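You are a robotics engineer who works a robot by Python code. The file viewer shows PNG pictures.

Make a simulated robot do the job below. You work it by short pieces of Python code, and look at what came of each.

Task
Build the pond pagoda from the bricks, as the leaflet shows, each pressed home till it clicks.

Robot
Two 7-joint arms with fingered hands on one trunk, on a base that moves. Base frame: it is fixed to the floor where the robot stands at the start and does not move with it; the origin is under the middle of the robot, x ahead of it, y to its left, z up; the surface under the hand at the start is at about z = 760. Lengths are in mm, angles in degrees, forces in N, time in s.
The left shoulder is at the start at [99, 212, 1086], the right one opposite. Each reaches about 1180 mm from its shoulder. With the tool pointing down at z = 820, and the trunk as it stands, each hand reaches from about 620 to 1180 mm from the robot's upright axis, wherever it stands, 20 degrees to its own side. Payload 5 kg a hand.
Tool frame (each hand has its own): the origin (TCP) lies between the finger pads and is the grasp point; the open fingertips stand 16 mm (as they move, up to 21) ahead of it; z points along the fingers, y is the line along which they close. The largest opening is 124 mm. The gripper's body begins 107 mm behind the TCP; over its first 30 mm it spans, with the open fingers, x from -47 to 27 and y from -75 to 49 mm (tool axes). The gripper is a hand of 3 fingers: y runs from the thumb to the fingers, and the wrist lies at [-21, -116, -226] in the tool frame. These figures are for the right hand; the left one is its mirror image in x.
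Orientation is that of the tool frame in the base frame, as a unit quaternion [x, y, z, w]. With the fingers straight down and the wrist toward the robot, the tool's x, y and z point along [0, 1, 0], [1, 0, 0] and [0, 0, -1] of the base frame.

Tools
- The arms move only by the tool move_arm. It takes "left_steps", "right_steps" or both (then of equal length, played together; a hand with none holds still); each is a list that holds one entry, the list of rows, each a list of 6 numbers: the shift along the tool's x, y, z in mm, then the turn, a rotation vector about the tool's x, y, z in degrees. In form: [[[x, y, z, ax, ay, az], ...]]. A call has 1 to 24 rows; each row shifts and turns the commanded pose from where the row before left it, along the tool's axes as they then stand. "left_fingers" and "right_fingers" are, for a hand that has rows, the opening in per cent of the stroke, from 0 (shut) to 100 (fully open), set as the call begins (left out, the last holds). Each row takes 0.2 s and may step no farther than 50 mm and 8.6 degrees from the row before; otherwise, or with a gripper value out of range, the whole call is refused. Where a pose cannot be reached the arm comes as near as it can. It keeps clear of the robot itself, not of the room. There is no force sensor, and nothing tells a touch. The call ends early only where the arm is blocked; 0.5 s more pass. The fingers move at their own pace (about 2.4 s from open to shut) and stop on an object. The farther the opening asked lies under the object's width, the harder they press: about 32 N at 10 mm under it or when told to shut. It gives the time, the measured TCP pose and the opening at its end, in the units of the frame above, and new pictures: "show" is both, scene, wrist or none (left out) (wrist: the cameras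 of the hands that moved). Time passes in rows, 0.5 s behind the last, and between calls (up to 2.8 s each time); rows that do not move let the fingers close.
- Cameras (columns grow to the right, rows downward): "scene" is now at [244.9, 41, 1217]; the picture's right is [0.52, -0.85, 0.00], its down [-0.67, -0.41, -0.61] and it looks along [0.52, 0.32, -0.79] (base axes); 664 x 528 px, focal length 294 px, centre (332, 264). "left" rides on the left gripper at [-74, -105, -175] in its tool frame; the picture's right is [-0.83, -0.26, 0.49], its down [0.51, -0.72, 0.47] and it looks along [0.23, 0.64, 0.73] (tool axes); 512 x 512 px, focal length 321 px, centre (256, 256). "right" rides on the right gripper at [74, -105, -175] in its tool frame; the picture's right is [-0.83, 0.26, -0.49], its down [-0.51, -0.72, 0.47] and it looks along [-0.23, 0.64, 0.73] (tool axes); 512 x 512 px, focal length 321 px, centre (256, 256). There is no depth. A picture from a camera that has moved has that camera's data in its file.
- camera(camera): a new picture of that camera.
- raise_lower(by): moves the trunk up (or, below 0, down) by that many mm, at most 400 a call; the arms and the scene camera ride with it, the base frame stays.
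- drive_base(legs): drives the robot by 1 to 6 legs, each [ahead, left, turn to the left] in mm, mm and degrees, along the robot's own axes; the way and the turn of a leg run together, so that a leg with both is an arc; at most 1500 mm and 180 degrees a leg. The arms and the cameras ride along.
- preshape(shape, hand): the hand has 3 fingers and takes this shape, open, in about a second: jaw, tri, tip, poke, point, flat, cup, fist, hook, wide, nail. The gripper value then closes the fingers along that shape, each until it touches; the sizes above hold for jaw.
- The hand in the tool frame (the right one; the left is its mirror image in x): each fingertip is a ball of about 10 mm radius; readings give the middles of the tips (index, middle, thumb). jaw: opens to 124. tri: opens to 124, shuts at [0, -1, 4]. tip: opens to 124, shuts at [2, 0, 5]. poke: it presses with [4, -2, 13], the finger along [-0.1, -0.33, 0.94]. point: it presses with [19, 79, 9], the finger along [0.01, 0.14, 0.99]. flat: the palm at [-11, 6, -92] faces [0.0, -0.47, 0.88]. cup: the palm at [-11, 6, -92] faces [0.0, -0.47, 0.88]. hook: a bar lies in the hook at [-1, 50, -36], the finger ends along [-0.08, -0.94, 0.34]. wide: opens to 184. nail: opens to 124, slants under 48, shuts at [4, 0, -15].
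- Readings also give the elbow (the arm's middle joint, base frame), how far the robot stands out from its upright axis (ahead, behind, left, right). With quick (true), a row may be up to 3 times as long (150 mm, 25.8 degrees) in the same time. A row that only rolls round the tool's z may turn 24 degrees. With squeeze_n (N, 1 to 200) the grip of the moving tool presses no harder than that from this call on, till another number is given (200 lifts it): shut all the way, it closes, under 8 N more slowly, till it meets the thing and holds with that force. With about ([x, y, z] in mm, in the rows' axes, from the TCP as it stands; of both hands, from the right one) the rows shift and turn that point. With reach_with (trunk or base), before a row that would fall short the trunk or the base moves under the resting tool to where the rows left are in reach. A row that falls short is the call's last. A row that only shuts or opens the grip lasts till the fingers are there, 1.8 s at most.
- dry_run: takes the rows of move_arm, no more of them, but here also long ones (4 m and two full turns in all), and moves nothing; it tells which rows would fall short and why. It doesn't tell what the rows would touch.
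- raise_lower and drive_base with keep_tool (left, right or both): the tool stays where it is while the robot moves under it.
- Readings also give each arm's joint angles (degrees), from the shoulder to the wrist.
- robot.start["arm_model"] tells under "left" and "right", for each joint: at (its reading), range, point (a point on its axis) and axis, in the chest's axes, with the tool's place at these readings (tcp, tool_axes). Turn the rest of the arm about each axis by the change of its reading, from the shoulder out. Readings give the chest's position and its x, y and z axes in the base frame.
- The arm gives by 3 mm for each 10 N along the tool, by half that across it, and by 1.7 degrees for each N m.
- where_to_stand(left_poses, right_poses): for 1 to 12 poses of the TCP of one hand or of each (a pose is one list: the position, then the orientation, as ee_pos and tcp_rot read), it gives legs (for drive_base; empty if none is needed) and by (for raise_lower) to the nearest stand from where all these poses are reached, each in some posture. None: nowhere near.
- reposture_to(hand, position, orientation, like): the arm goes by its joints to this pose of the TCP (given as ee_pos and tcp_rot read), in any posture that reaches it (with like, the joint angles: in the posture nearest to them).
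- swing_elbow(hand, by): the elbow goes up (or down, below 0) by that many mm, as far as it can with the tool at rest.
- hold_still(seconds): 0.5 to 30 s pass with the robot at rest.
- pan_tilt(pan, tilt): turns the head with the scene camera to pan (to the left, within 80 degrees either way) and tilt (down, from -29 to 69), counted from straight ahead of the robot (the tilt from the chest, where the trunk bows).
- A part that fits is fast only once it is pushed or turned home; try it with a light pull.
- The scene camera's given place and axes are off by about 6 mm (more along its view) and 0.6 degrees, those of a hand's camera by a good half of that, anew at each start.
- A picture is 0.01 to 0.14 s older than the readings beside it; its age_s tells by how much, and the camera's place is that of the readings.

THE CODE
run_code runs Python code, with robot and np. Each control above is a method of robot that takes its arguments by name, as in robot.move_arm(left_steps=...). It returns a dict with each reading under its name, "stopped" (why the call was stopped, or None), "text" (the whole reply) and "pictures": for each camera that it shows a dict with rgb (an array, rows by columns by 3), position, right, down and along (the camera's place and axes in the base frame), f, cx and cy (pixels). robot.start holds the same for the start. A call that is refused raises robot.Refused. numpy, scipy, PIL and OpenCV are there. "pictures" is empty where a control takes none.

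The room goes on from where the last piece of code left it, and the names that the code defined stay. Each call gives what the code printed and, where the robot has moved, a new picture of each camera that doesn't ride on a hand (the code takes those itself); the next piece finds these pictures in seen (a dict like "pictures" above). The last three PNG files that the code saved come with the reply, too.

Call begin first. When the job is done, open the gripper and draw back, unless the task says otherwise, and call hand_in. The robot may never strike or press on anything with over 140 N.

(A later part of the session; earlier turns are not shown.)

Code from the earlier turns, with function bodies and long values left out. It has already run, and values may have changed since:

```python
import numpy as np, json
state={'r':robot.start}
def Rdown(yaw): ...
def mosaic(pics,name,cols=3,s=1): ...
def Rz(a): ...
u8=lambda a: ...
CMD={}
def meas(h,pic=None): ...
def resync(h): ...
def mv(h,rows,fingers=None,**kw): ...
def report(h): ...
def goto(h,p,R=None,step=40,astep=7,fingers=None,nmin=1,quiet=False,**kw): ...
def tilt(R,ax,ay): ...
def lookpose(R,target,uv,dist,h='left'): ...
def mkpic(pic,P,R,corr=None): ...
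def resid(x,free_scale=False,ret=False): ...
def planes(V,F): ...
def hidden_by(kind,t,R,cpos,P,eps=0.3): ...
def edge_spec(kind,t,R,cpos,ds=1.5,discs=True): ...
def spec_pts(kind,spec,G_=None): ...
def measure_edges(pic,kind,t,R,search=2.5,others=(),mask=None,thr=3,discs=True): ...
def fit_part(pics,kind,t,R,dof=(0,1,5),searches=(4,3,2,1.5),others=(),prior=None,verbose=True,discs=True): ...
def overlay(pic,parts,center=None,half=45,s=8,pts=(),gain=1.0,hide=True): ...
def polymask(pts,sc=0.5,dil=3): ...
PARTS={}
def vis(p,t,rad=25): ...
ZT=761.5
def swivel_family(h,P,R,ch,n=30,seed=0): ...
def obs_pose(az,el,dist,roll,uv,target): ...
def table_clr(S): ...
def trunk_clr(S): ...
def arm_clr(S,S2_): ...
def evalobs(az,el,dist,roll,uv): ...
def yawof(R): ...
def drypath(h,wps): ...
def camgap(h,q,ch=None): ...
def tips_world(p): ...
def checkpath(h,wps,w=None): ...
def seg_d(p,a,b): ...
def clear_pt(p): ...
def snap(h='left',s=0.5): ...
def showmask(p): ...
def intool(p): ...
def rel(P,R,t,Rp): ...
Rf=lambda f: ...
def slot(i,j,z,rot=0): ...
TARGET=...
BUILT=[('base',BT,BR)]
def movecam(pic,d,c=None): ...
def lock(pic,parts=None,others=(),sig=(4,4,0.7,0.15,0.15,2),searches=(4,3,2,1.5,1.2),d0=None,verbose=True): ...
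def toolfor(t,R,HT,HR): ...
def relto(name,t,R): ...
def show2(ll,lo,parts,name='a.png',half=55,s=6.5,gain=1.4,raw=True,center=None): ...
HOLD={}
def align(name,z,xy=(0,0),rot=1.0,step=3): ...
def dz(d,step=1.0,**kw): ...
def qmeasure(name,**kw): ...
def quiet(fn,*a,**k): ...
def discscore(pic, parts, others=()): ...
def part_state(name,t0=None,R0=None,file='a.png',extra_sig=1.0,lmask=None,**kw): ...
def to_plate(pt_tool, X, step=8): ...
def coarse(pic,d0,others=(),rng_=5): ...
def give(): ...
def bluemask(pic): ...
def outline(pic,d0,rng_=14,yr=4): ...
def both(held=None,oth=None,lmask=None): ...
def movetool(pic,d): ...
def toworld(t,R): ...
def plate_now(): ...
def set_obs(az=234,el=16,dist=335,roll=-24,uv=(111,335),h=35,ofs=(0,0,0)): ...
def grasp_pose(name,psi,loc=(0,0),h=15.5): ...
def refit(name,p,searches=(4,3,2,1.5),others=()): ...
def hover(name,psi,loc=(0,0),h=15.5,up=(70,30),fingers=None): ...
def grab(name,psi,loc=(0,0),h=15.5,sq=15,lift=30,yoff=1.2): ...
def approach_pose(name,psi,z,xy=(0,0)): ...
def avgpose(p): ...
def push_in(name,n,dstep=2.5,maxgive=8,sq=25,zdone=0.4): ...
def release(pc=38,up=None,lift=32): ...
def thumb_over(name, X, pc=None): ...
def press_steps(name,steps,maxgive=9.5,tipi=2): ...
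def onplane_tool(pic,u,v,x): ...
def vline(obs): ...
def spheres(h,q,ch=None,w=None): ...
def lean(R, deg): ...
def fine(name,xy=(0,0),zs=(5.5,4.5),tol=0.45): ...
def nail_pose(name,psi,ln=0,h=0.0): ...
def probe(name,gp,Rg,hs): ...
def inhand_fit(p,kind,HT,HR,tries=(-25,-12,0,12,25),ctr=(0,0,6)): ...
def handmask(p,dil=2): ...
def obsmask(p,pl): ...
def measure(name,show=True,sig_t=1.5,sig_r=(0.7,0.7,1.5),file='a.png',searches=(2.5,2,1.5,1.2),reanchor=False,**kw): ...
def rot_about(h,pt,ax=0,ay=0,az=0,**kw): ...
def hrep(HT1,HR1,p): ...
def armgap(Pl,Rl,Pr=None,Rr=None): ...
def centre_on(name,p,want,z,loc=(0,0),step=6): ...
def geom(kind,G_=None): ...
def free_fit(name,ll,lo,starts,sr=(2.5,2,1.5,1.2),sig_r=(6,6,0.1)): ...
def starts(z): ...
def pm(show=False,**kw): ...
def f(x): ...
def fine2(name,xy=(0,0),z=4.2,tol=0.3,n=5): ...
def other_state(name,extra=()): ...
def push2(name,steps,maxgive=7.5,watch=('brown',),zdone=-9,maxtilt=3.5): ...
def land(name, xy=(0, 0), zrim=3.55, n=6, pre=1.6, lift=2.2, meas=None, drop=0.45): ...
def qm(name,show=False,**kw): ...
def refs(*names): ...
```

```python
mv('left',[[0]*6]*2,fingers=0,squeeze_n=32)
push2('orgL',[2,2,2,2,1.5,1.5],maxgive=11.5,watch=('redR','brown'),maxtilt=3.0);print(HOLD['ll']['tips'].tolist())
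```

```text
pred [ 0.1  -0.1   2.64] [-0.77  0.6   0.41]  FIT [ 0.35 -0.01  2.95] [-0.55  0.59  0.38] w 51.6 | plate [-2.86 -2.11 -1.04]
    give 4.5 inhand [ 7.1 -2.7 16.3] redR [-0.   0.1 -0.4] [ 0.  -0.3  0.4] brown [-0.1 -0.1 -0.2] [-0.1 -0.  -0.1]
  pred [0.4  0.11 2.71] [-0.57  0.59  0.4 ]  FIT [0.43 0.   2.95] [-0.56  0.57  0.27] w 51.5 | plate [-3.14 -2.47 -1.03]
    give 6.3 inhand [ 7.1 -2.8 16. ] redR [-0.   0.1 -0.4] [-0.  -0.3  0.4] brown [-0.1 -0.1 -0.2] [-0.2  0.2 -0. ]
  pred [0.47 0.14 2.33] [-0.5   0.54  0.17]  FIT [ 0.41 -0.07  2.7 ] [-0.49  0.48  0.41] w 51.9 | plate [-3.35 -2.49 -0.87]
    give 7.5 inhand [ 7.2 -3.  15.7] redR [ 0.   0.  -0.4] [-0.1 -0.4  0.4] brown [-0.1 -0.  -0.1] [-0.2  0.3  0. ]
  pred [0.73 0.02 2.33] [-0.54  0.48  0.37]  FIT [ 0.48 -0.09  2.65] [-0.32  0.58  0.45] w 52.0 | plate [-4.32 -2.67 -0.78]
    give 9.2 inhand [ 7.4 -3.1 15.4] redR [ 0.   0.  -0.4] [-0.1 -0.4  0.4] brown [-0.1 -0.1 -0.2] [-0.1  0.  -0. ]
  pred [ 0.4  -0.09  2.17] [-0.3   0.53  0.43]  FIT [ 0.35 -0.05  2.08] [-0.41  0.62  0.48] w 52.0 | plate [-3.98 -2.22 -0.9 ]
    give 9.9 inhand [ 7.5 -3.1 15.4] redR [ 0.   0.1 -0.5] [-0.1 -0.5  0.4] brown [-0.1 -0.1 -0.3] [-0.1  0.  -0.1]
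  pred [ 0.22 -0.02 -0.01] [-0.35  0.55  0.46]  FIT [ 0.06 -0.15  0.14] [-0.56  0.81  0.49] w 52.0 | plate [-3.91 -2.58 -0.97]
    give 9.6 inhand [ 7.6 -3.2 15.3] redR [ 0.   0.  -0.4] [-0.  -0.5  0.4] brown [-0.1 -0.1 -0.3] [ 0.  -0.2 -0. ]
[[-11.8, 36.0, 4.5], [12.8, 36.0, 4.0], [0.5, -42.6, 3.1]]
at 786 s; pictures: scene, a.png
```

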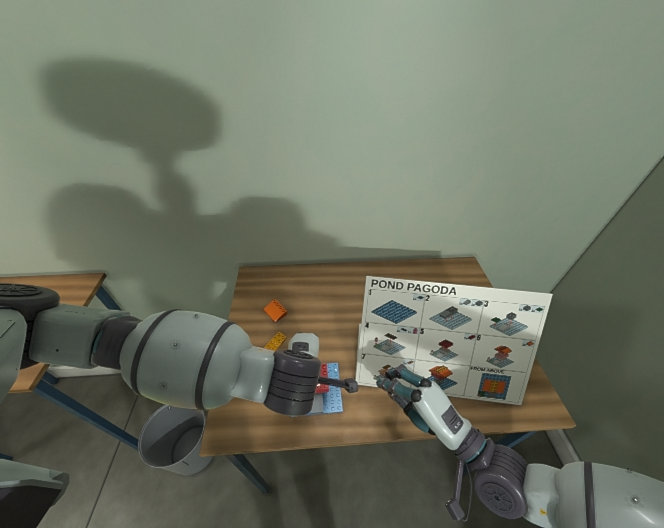

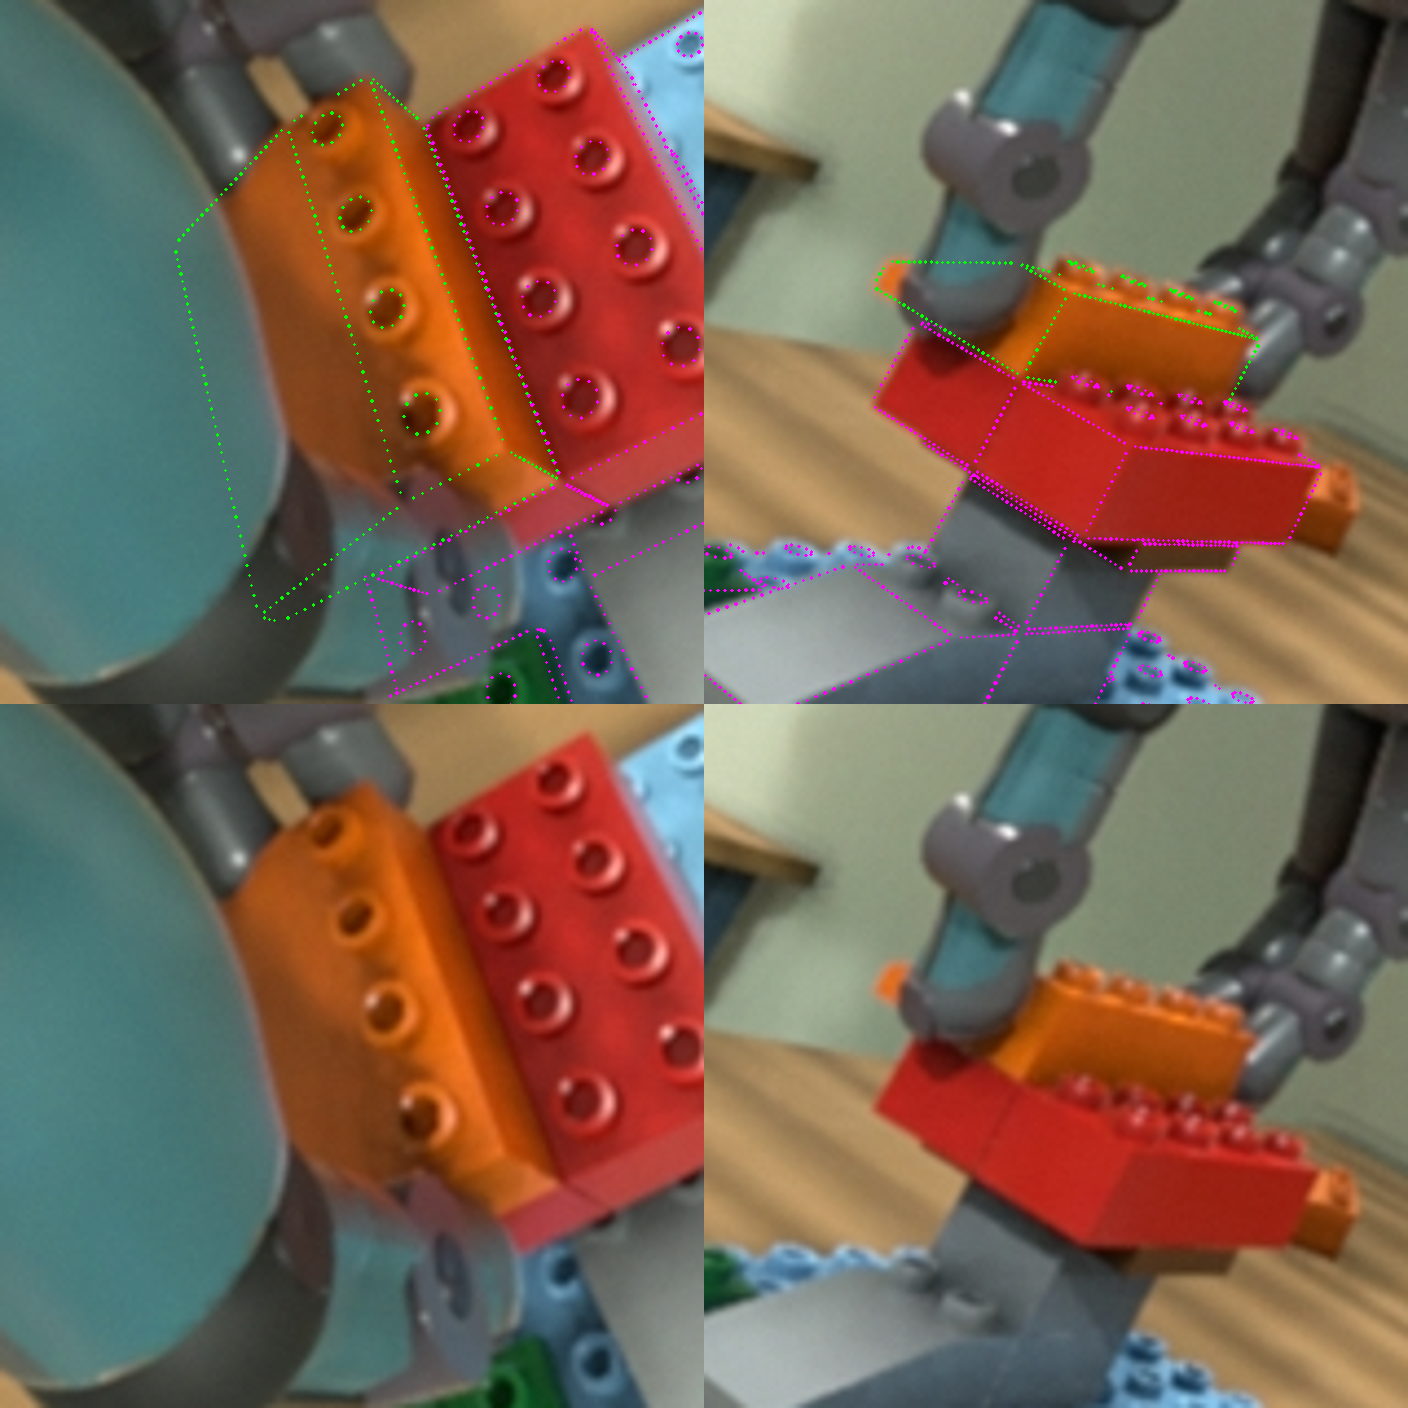

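```python
push2('orgL',[1.5,1.5],maxgive=12.2,watch=('redR','brown'),maxtilt=3.0);print(HOLD['ll']['tips'].tolist())
```

```text
pred [ 0.14 -0.2  -0.05] [-0.51  0.81  0.52]  FIT [ 0.05 -0.11  0.07] [-0.38  0.79  0.52] w 52.4 | plate [-3.93 -2.58 -0.99]
    give 10.9 inhand [ 7.7 -3.1 15.2] redR [ 0.   0.1 -0.5] [-0.2 -0.5  0.4] brown [-0.1 -0.1 -0.1] [-0.2  0.1 -0. ]
  pred [-0.01 -0.07 -0.49] [-0.38  0.7   0.52]  FIT [ 0.01 -0.08 -0.19] [-0.27  0.24  0.48] w 52.5 | plate [-3.82 -2.79 -1.  ]
    give 11.0 inhand [ 7.7 -3.1 14.9] redR [-0.   0.  -0.4] [-0.1 -0.4  0.4] brown [-0.1 -0.1 -0.2] [-0.2  0.1 -0. ]
[[-11.8, 36.0, 4.5], [12.8, 36.0, 4.0], [0.5, -42.6, 3.1]]
at 788 s; pictures: scene, a.png
```

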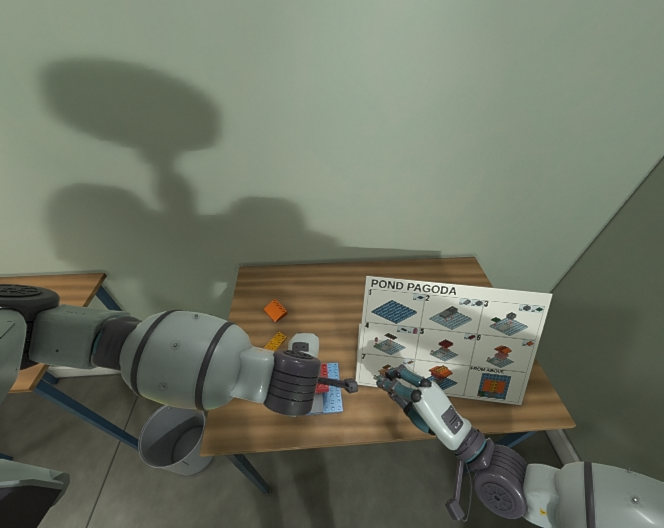

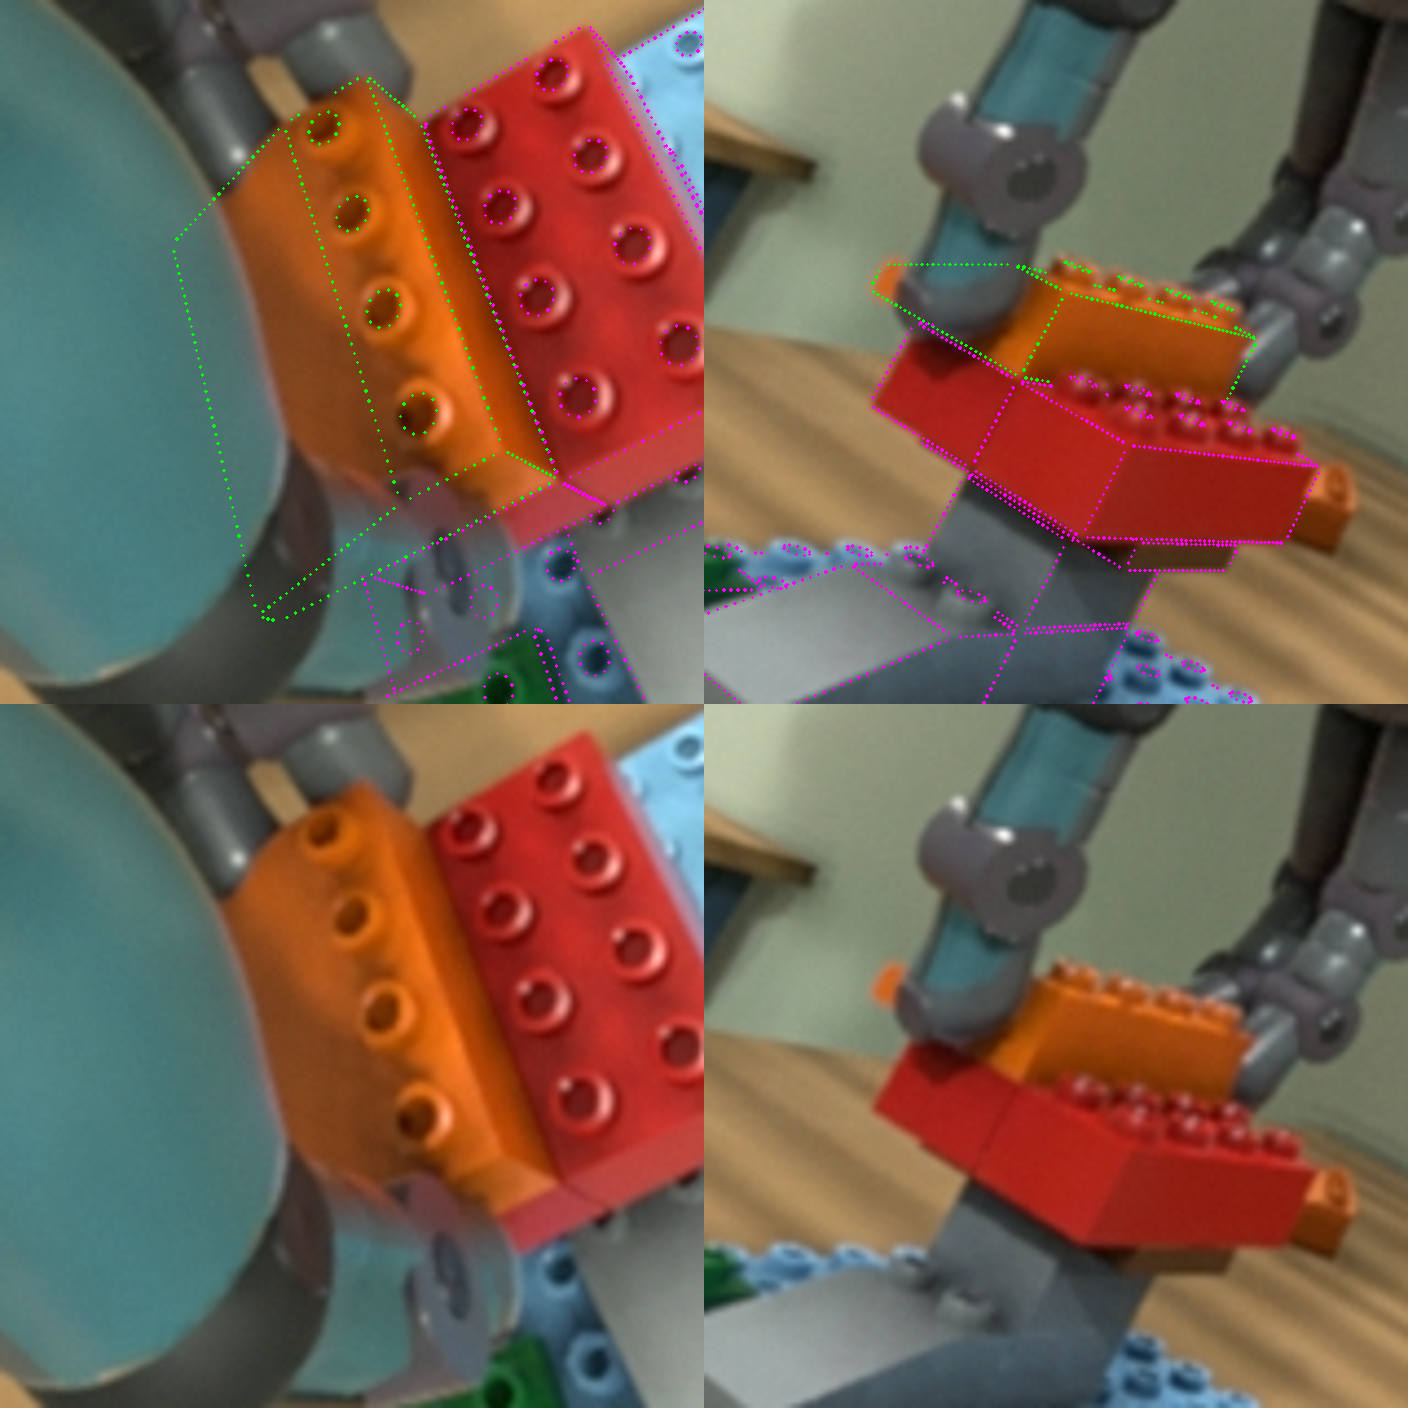

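```python
push2('orgL',[1.5],maxgive=13,watch=('redR','brown'),maxtilt=3.0)
dz(give()-1.2,step=2,quiet=True);mv('left',[[0]*6]*2,fingers=0,squeeze_n=8);mv('left',[[0]*6],fingers=62);dz(42,step=8,quiet=True)
t1,R1=part_state('orgL',HOLD['wt'],HOLD['wR'],half=80,s=4.4);refs('redR','redL','brown')
```

```text
pred [ 0.05 -0.02 -0.36] [-0.26  0.22  0.48]  FIT [ 0.14 -0.19 -0.08] [-0.28  0.09  0.48] w 52.5 | plate [-4.09 -3.31 -1.04]
    give 12.4 inhand [ 7.6 -3.3 14.6] redR [ 0.  -0.  -0.3] [ 0.  -0.4  0.4] brown [-0.1 -0.1 -0.2] [-0.3 -0.1 -0. ]
orgL rel [ 0.15 -0.16 -0.25] [-0.2   0.03  0.49] gaps {'-24,-32': -0.1, '+24,-32': -0.2, '-24,+32': -0.3, '+24,+32': -0.4} | dl [-0.5  -3.14  0.29 -0.85] do [-3.55 -2.39 -0.97]
     redR [-0.   0.  -0.4] [-0.  -0.2  0.6] redL [ 0.2  0.3 -1. ] [-0.7  2.5 -0. ] brown [-0.1 -0.1 -0.3] [-0.1 -0.2 -0. ]
at 796 s; pictures: scene, a.png
```

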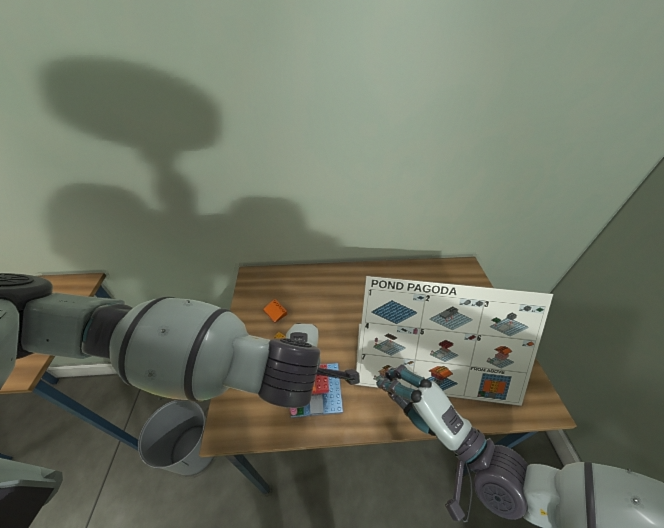

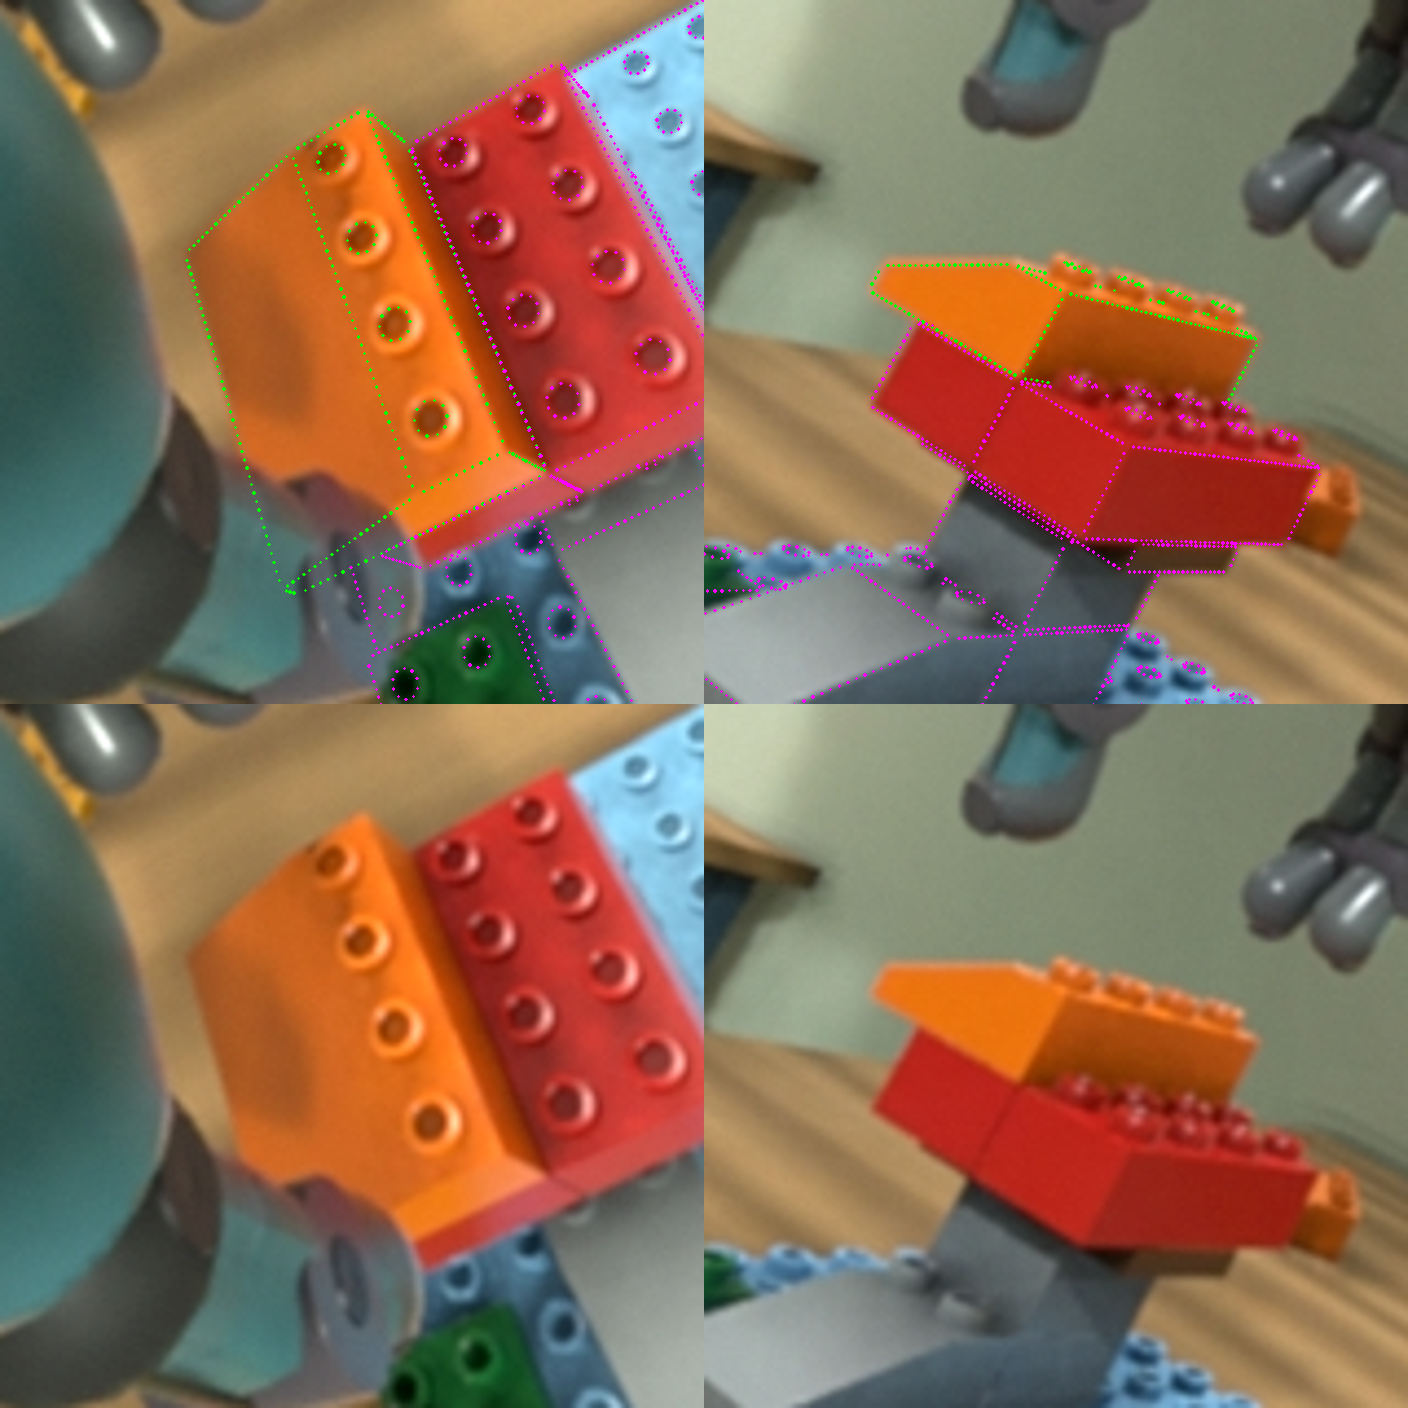

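```python
BUILT.append(TARGET['orgL']);state['w']=78
gp,Rg=grasp_pose('org1',-130,loc=(0,8),h=11.2)
W=[((460,400,910),Rdown(-15)),((560,460,890),Rdown(-75)),(gp+[0,0,80],Rg),(gp+[0,0,30],Rg),(gp,Rg)]
checkpath('left',W);drypath('left',W[:4])
```

```text
[460. 400. 910.] ok True q [ 75.  65. -99. 132.  24. -58.  72.] clr [115. 286. 126.] elbow [ 190.  839. 1271.] camgap (0, 999)
[560. 460. 890.] ok True q [  91.   60. -112.  100.  114.  -35.  -55.] clr [147. 192. 127.] elbow [ 242.  819. 1322.] camgap (0, 999)
[617. 476. 858.] ok True q [  85.   43. -104.   71.  126.  -76. -113.] clr [172.  45.  95.] elbow [ 343.  718. 1274.] camgap (65, 86)
[617. 476. 808.] ok True q [  82.   40. -104.   66.  126.  -74. -116.] clr [194.  45.  45.] elbow [ 349.  701. 1246.] camgap (64, 87)
[617. 476. 778.] ok True q [  79.   38. -104.   62.  126.  -73. -119.] clr [204.  45.  15.] elbow [ 351.  689. 1229.] camgap (59, 90)
every row is in reach
left fingertips at the last pose, as now bent (base frame): [[578.0, 448.0, 805.0], [596.0, 432.0, 805.0], [648.0, 514.0, 807.0]]
at 796 s; pictures: scene
```

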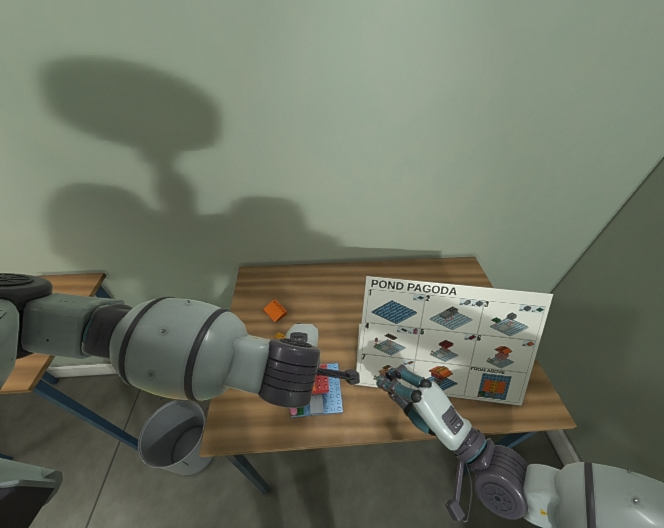

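```python
goto('left',*W[0],step=22,astep=6,fingers=64);goto('left',*W[1],step=22,astep=7);goto('left',*W[2],step=15,astep=6)
p=snap();refit('org1',p);print(camgap('left',np.array(state['r']['left_joint angles'])))
gp,Rg=grasp_pose('org1',-130,loc=(0,8),h=11.2);goto('left',gp+[0,0,25],Rg,step=10);p2=snap();refit('org1',p2)
mosaic([overlay(q,[PARTS['org1']],half=85,s=4.1,gain=1.4,pts=tips_world(q)) for q in (p,p2)],'a.png',2)
```

```text
left cmd [460. 400. 910.] meas-cmd [0.4 0.1 1.5] aerr [ 0.4  0.  -0.1] w 77.6 q [ 74  65 -99 132  24 -58  72] clr [146. 288. 148.]
left cmd [560. 460. 890.] meas-cmd [-0.5 -0.1  1.2] aerr [ 0.3 -0.2 -0.1] w 77.6 q [  90   61 -110  101  112  -36  -54] clr [172. 194. 129.]
left cmd [617.3 476.  857.9] meas-cmd [-0.1 -0.1  1.2] aerr [-0.1  0.   0.1] w 77.6 q [  84   43 -102   71  124  -76 -112] clr [191.  46.  96.]
s34 t [612.01 481.79 761.5 ] ypr [-129.38    0.      0.  ] n 261 mad 0.21
   moved [0.91 0.7 ] -0.03
(66, 85)
left cmd [618.2 476.7 802.9] meas-cmd [-0.9 -0.1  0.2] aerr [0.  0.  0.2] w 77.6 q [  80   40 -102   65  124  -75 -116] clr [205.  45.  41.]
s34 t [611.86 481.93 761.5 ] ypr [-129.23    0.      0.  ] n 241 mad 0.23
   moved [-0.15  0.13] 0.15
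at 805 s; pictures: scene, a.png
```

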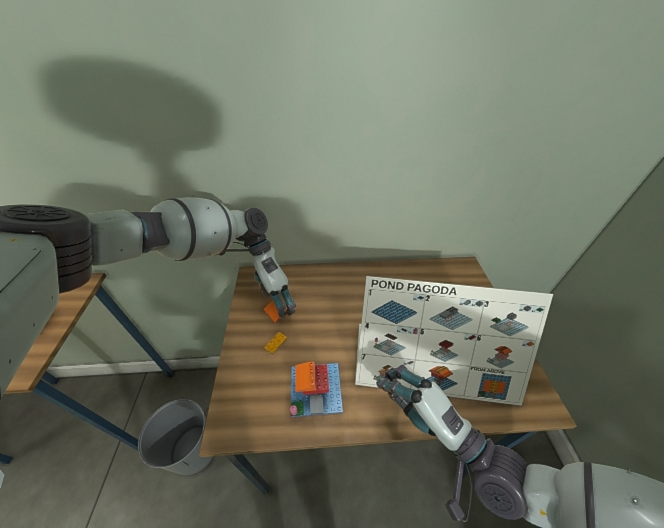

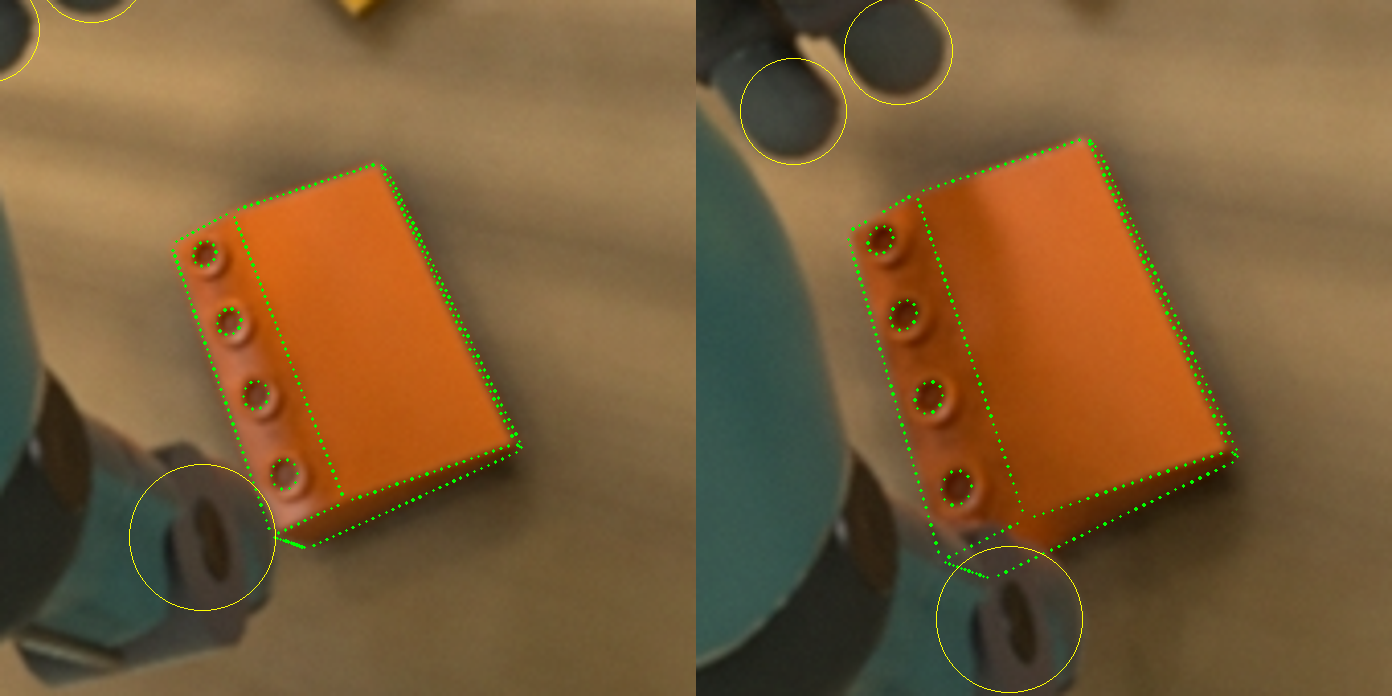

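```python
zg=ZT+10.8+5.2
centre_on('org1',p2,(1.2,-0.7),zg,loc=(0,8),step=6);report('left')
mv('left',[[0]*6],fingers=0,squeeze_n=16);mv('left',[[0]*6]);pd=snap();print('width',state['r']['left_width'],pd['tips'].tolist())
refit('org1',pd,searches=(4,3,2,1.5));k,t,R=PARTS['org1'];HT,HR=rel(*pd['tool'],t,R);print('in hand',HT,yawof(R),yawof(Rg))
dz(25,step=6,quiet=True);p1=snap();print('width',state['r']['left_width'],p1['tips'].tolist())
HOLD.update(t=HT,R=HR,kind=k)
mosaic([overlay(intool(p),[(k,HT,HR)],half=80,s=4.4,gain=1.5) for p in (pd,p1)],'a.png',2)
state['w']=57
P,Rt=approach_pose('orgR',12.5,30,xy=(2,0));HOLD['Ra']=None;print(P,yawof(Rt)-90)
W=[(CMD['left'][0]+[0,0,60],CMD['left'][1]),((560,450,900),Rdown(-75)),((480,380,905),Rdown(-10)),(P+[0,0,12],Rt),(P,Rt),(P-[0,0,30],Rt)]
checkpath('left',W)
```

```text
part in tool [ 0.24 -0.12 41.65]
left cmd [617.1 476.9 777.5] meas-cmd [-0.2 -0.6  1.6] aerr [0. 0. 0.] w 77.6 q [  78   39 -103   62  125  -74 -118] clr [210.  46.  15.]
width 57.7 [[-12.3, 39.4, 4.8], [12.4, 39.6, 4.6], [-0.2, -39.9, 3.6]]
s34 t [611.97 481.66 761.5 ] ypr [-129.45    0.      0.  ] n 128 mad 0.1
   moved [ 0.11 -0.26] -0.22
in hand [-6.6  -0.66 16.86] -129.45038730080844 -39.37947043227797
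width 57.7 [[-12.3, 39.4, 4.8], [12.4, 39.6, 4.6], [-0.2, -39.9, 3.6]]
[397.86 288.23 878.76] 13.475676988044384
[617. 477. 862.] ok True q [  84.   43. -102.   71.  124.  -77. -112.] clr [198.  45.  47.] elbow [ 340.  721. 1270.] camgap (66, 85)
[560. 450. 900.] ok True q [  90.   60. -109.  101.  111.  -36.  -52.] clr [167.  60. 104.] elbow [ 241.  819. 1319.] camgap (67, 85)
[480. 380. 905.] ok True q [  78.   60. -102.  130.   24.  -62.   79.] clr [133. 223. 138.] elbow [ 227.  818. 1268.] camgap (0, 999)
[398. 288. 891.] ok True q [  68.   43. -100.  135.   17.  -98.  108.] clr [ 81. 286. 128.] elbow [ 296.  721. 1173.] camgap (0, 999)
[398. 288. 879.] ok True q [  67.   43. -100.  134.   16.  -97.  108.] clr [ 78. 374. 116.] elbow [ 294.  720. 1169.] camgap (0, 999)
[398. 288. 849.] ok True q [  65.   43. -102.  132.   13.  -95.  109.] clr [ 72. 374.  86.] elbow [ 289.  717. 1157.] camgap (0, 999)
at 811 s; pictures: scene, a.png
```

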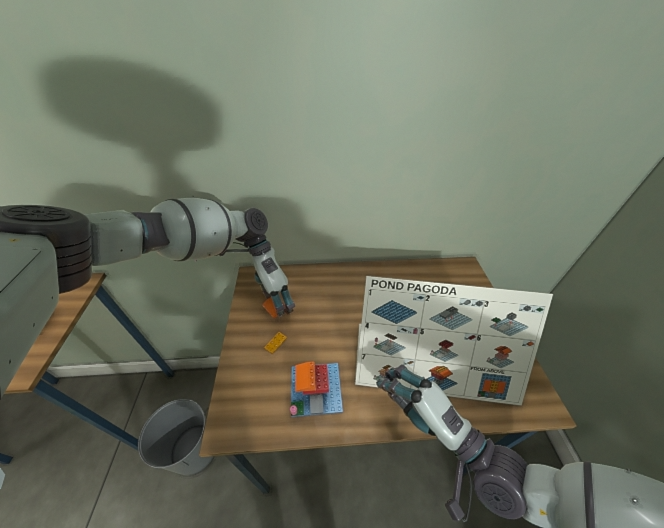

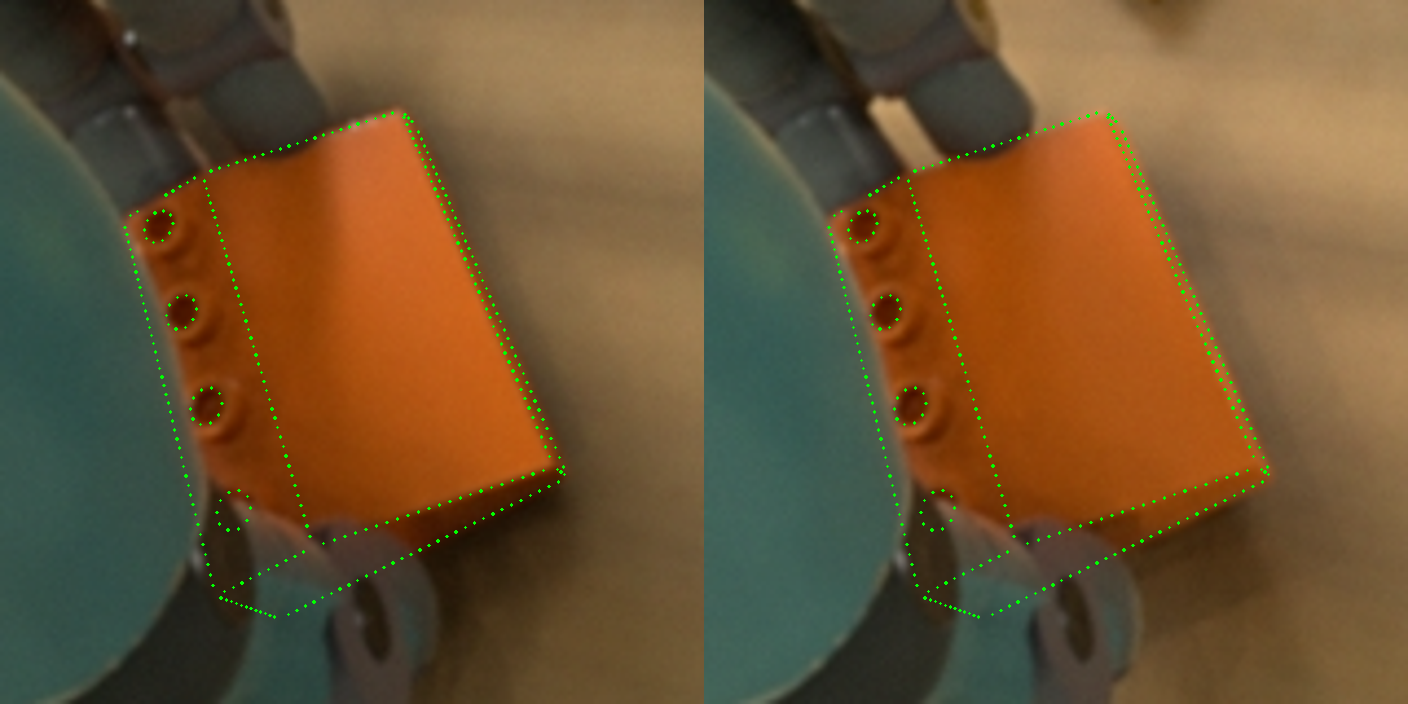

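```python
goto('left',*W[0],step=15,quiet=True)
for w_ in W[1:4]: goto('left',*w_,step=18,astep=5,quiet=True)
goto('left',*W[4],step=6)
t1,R1=qmeasure('orgR',sig_t=2,sig_r=(2,2,2),searches=(3.5,2.5,2,1.5,1.2),reanchor=True,half=80,s=4.4);refs('orgL','redR')
```

```text
left cmd [397.9 288.2 878.8] meas-cmd [-1.9  0.1  2.5] aerr [-0.   0.  -0.2] w 57.4 q [  67   43 -100  135   16  -97  108] clr [ 80. 374. 118.]
  pred [ 1.48 -0.98 32.13] [-0.08 -0.02 -0.38]  FIT [ 1.36 -1.49 32.4 ] [-0.07  1.06 -0.57] w 57.4 | plate [-2.59 -2.09 -1.03]
     orgL [-0.1 -0.  -0.2] [-0.   0.1  0.7] redR [ 0.2 -0.3  0.2] [-1.1  0.   0.7]
at 821 s; pictures: scene, a.png
```

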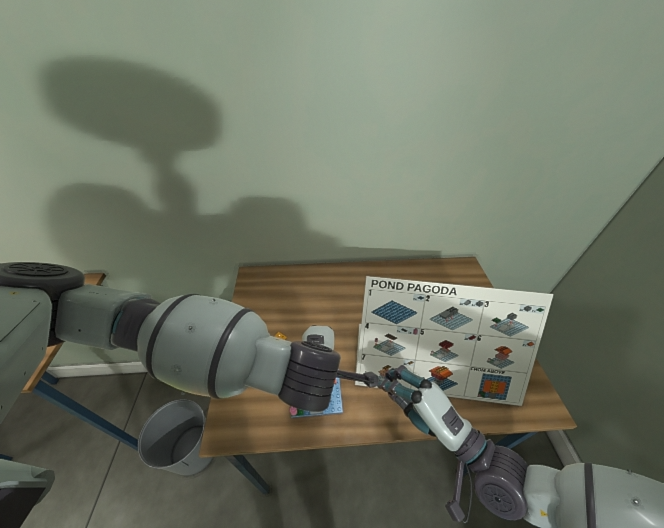

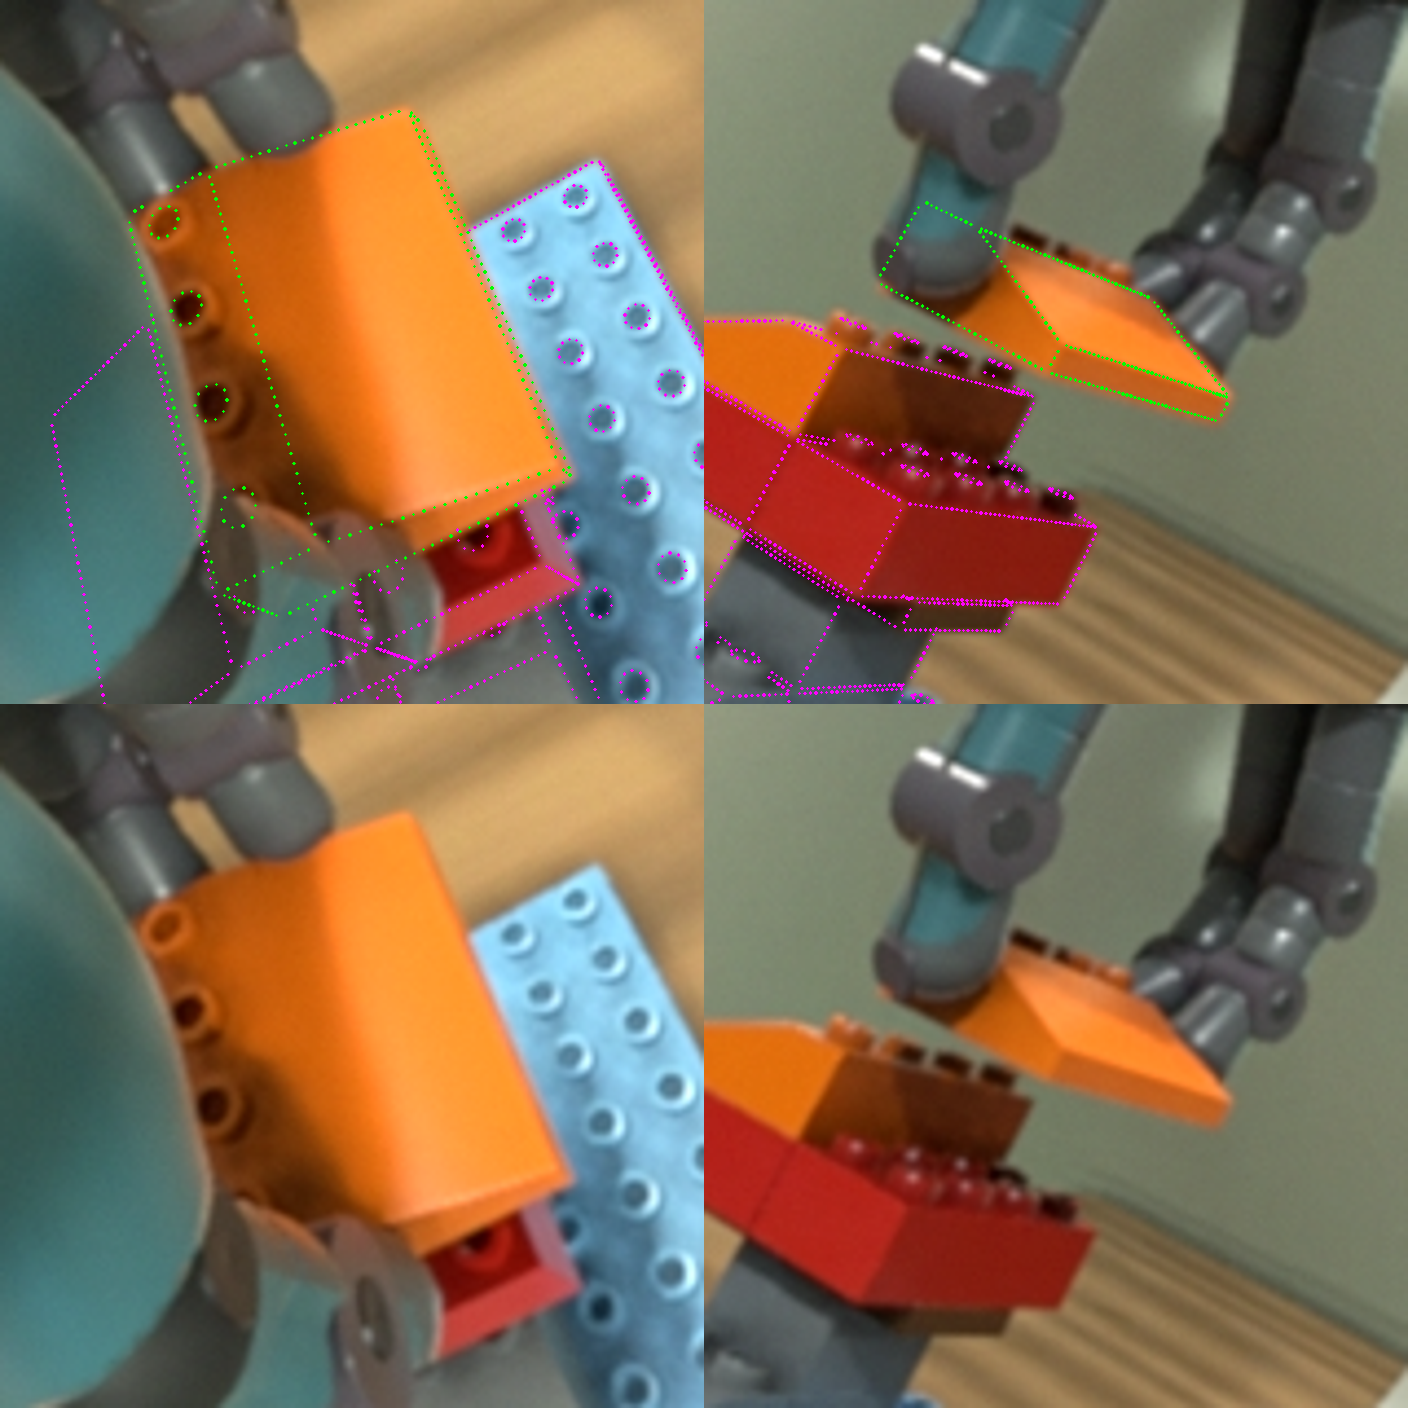

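```python
for n in ('orgR','yel'):
    k,t,R=TARGET[n];TARGET[n]=(k,t,Rz(0.45)@R)
align('orgR',25,xy=(2.5,0.4),rot=0.8,step=4);qm('orgR')
align('orgR',13,xy=(2.5,0.4),rot=0.8,step=3);qm('orgR')
align('orgR',5.6,xy=(2.2,0.4),rot=0.7,step=1.5);qm('orgR')
align('orgR',5.2,xy=(0.9,0.3),rot=0.6,step=1);qm('orgR',True);print(HOLD['t'],HOLD['ll']['tips'].tolist())
```

```text
left cmd [399.8 287.8 871.3] meas-cmd [-0.8  1.1  3.5] aerr [-0.1  0.3 -0.2] w 57.4 q [  66   43 -100  134   15  -96  109] clr [ 79. 373. 111.]
  pred [ 2.14  0.34 24.83] [-0.1   0.27 -0.04]  FIT [ 2.11  0.35 24.7 ] [-0.26  0.58  0.08] w 57.0 | plate [-2.32 -1.61 -0.99]
left cmd [399.9 287.6 859.5] meas-cmd [-0.8  1.1  1.9] aerr [ 0.1 -0.1 -0.1] w 56.6 q [  65   43 -100  133   13  -95  109] clr [ 76. 373.  99.]
  pred [ 2.34  1.2  13.13] [0.11 0.08 0.12]  FIT [ 2.77  1.19 13.03] [-0.23 -0.66  0.4 ] w 56.6 | plate [-1.96 -1.03 -0.93]
left cmd [399.  287.8 852.1] meas-cmd [-1.4  1.2  1.5] aerr [ 0.1 -0.  -0.3] w 56.6 q [  65   43 -101  132   12  -95  109] clr [ 75. 375.  91.]
  pred [ 2.51 -0.26  5.46] [-0.14 -0.13 -0.17]  FIT [ 2.66 -0.44  5.89] [-0.3  -0.09  0.08] w 56.5 | plate [-2.88 -1.88 -0.76]
left cmd [399.3 289.7 851.5] meas-cmd [-0.5  0.8  1.9] aerr [-0.   0.1 -0.2] w 56.5 q [  65   43 -101  132   12  -95  109] clr [ 76. 374.  91.]
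  pred [ 1.26 -0.42  5.38] [-0.24 -0.02  0.12]  FIT [ 1.4  -0.63  5.86] [-0.53  0.44  0.35] w 56.5 | plate [-3.68 -2.95 -0.73]
[-7.19 -1.56 15.92] [[-11.7, 38.5, 5.5], [11.9, 38.3, 4.5], [-0.2, -39.9, 3.6]]
at 826 s; pictures: scene, a.png
```

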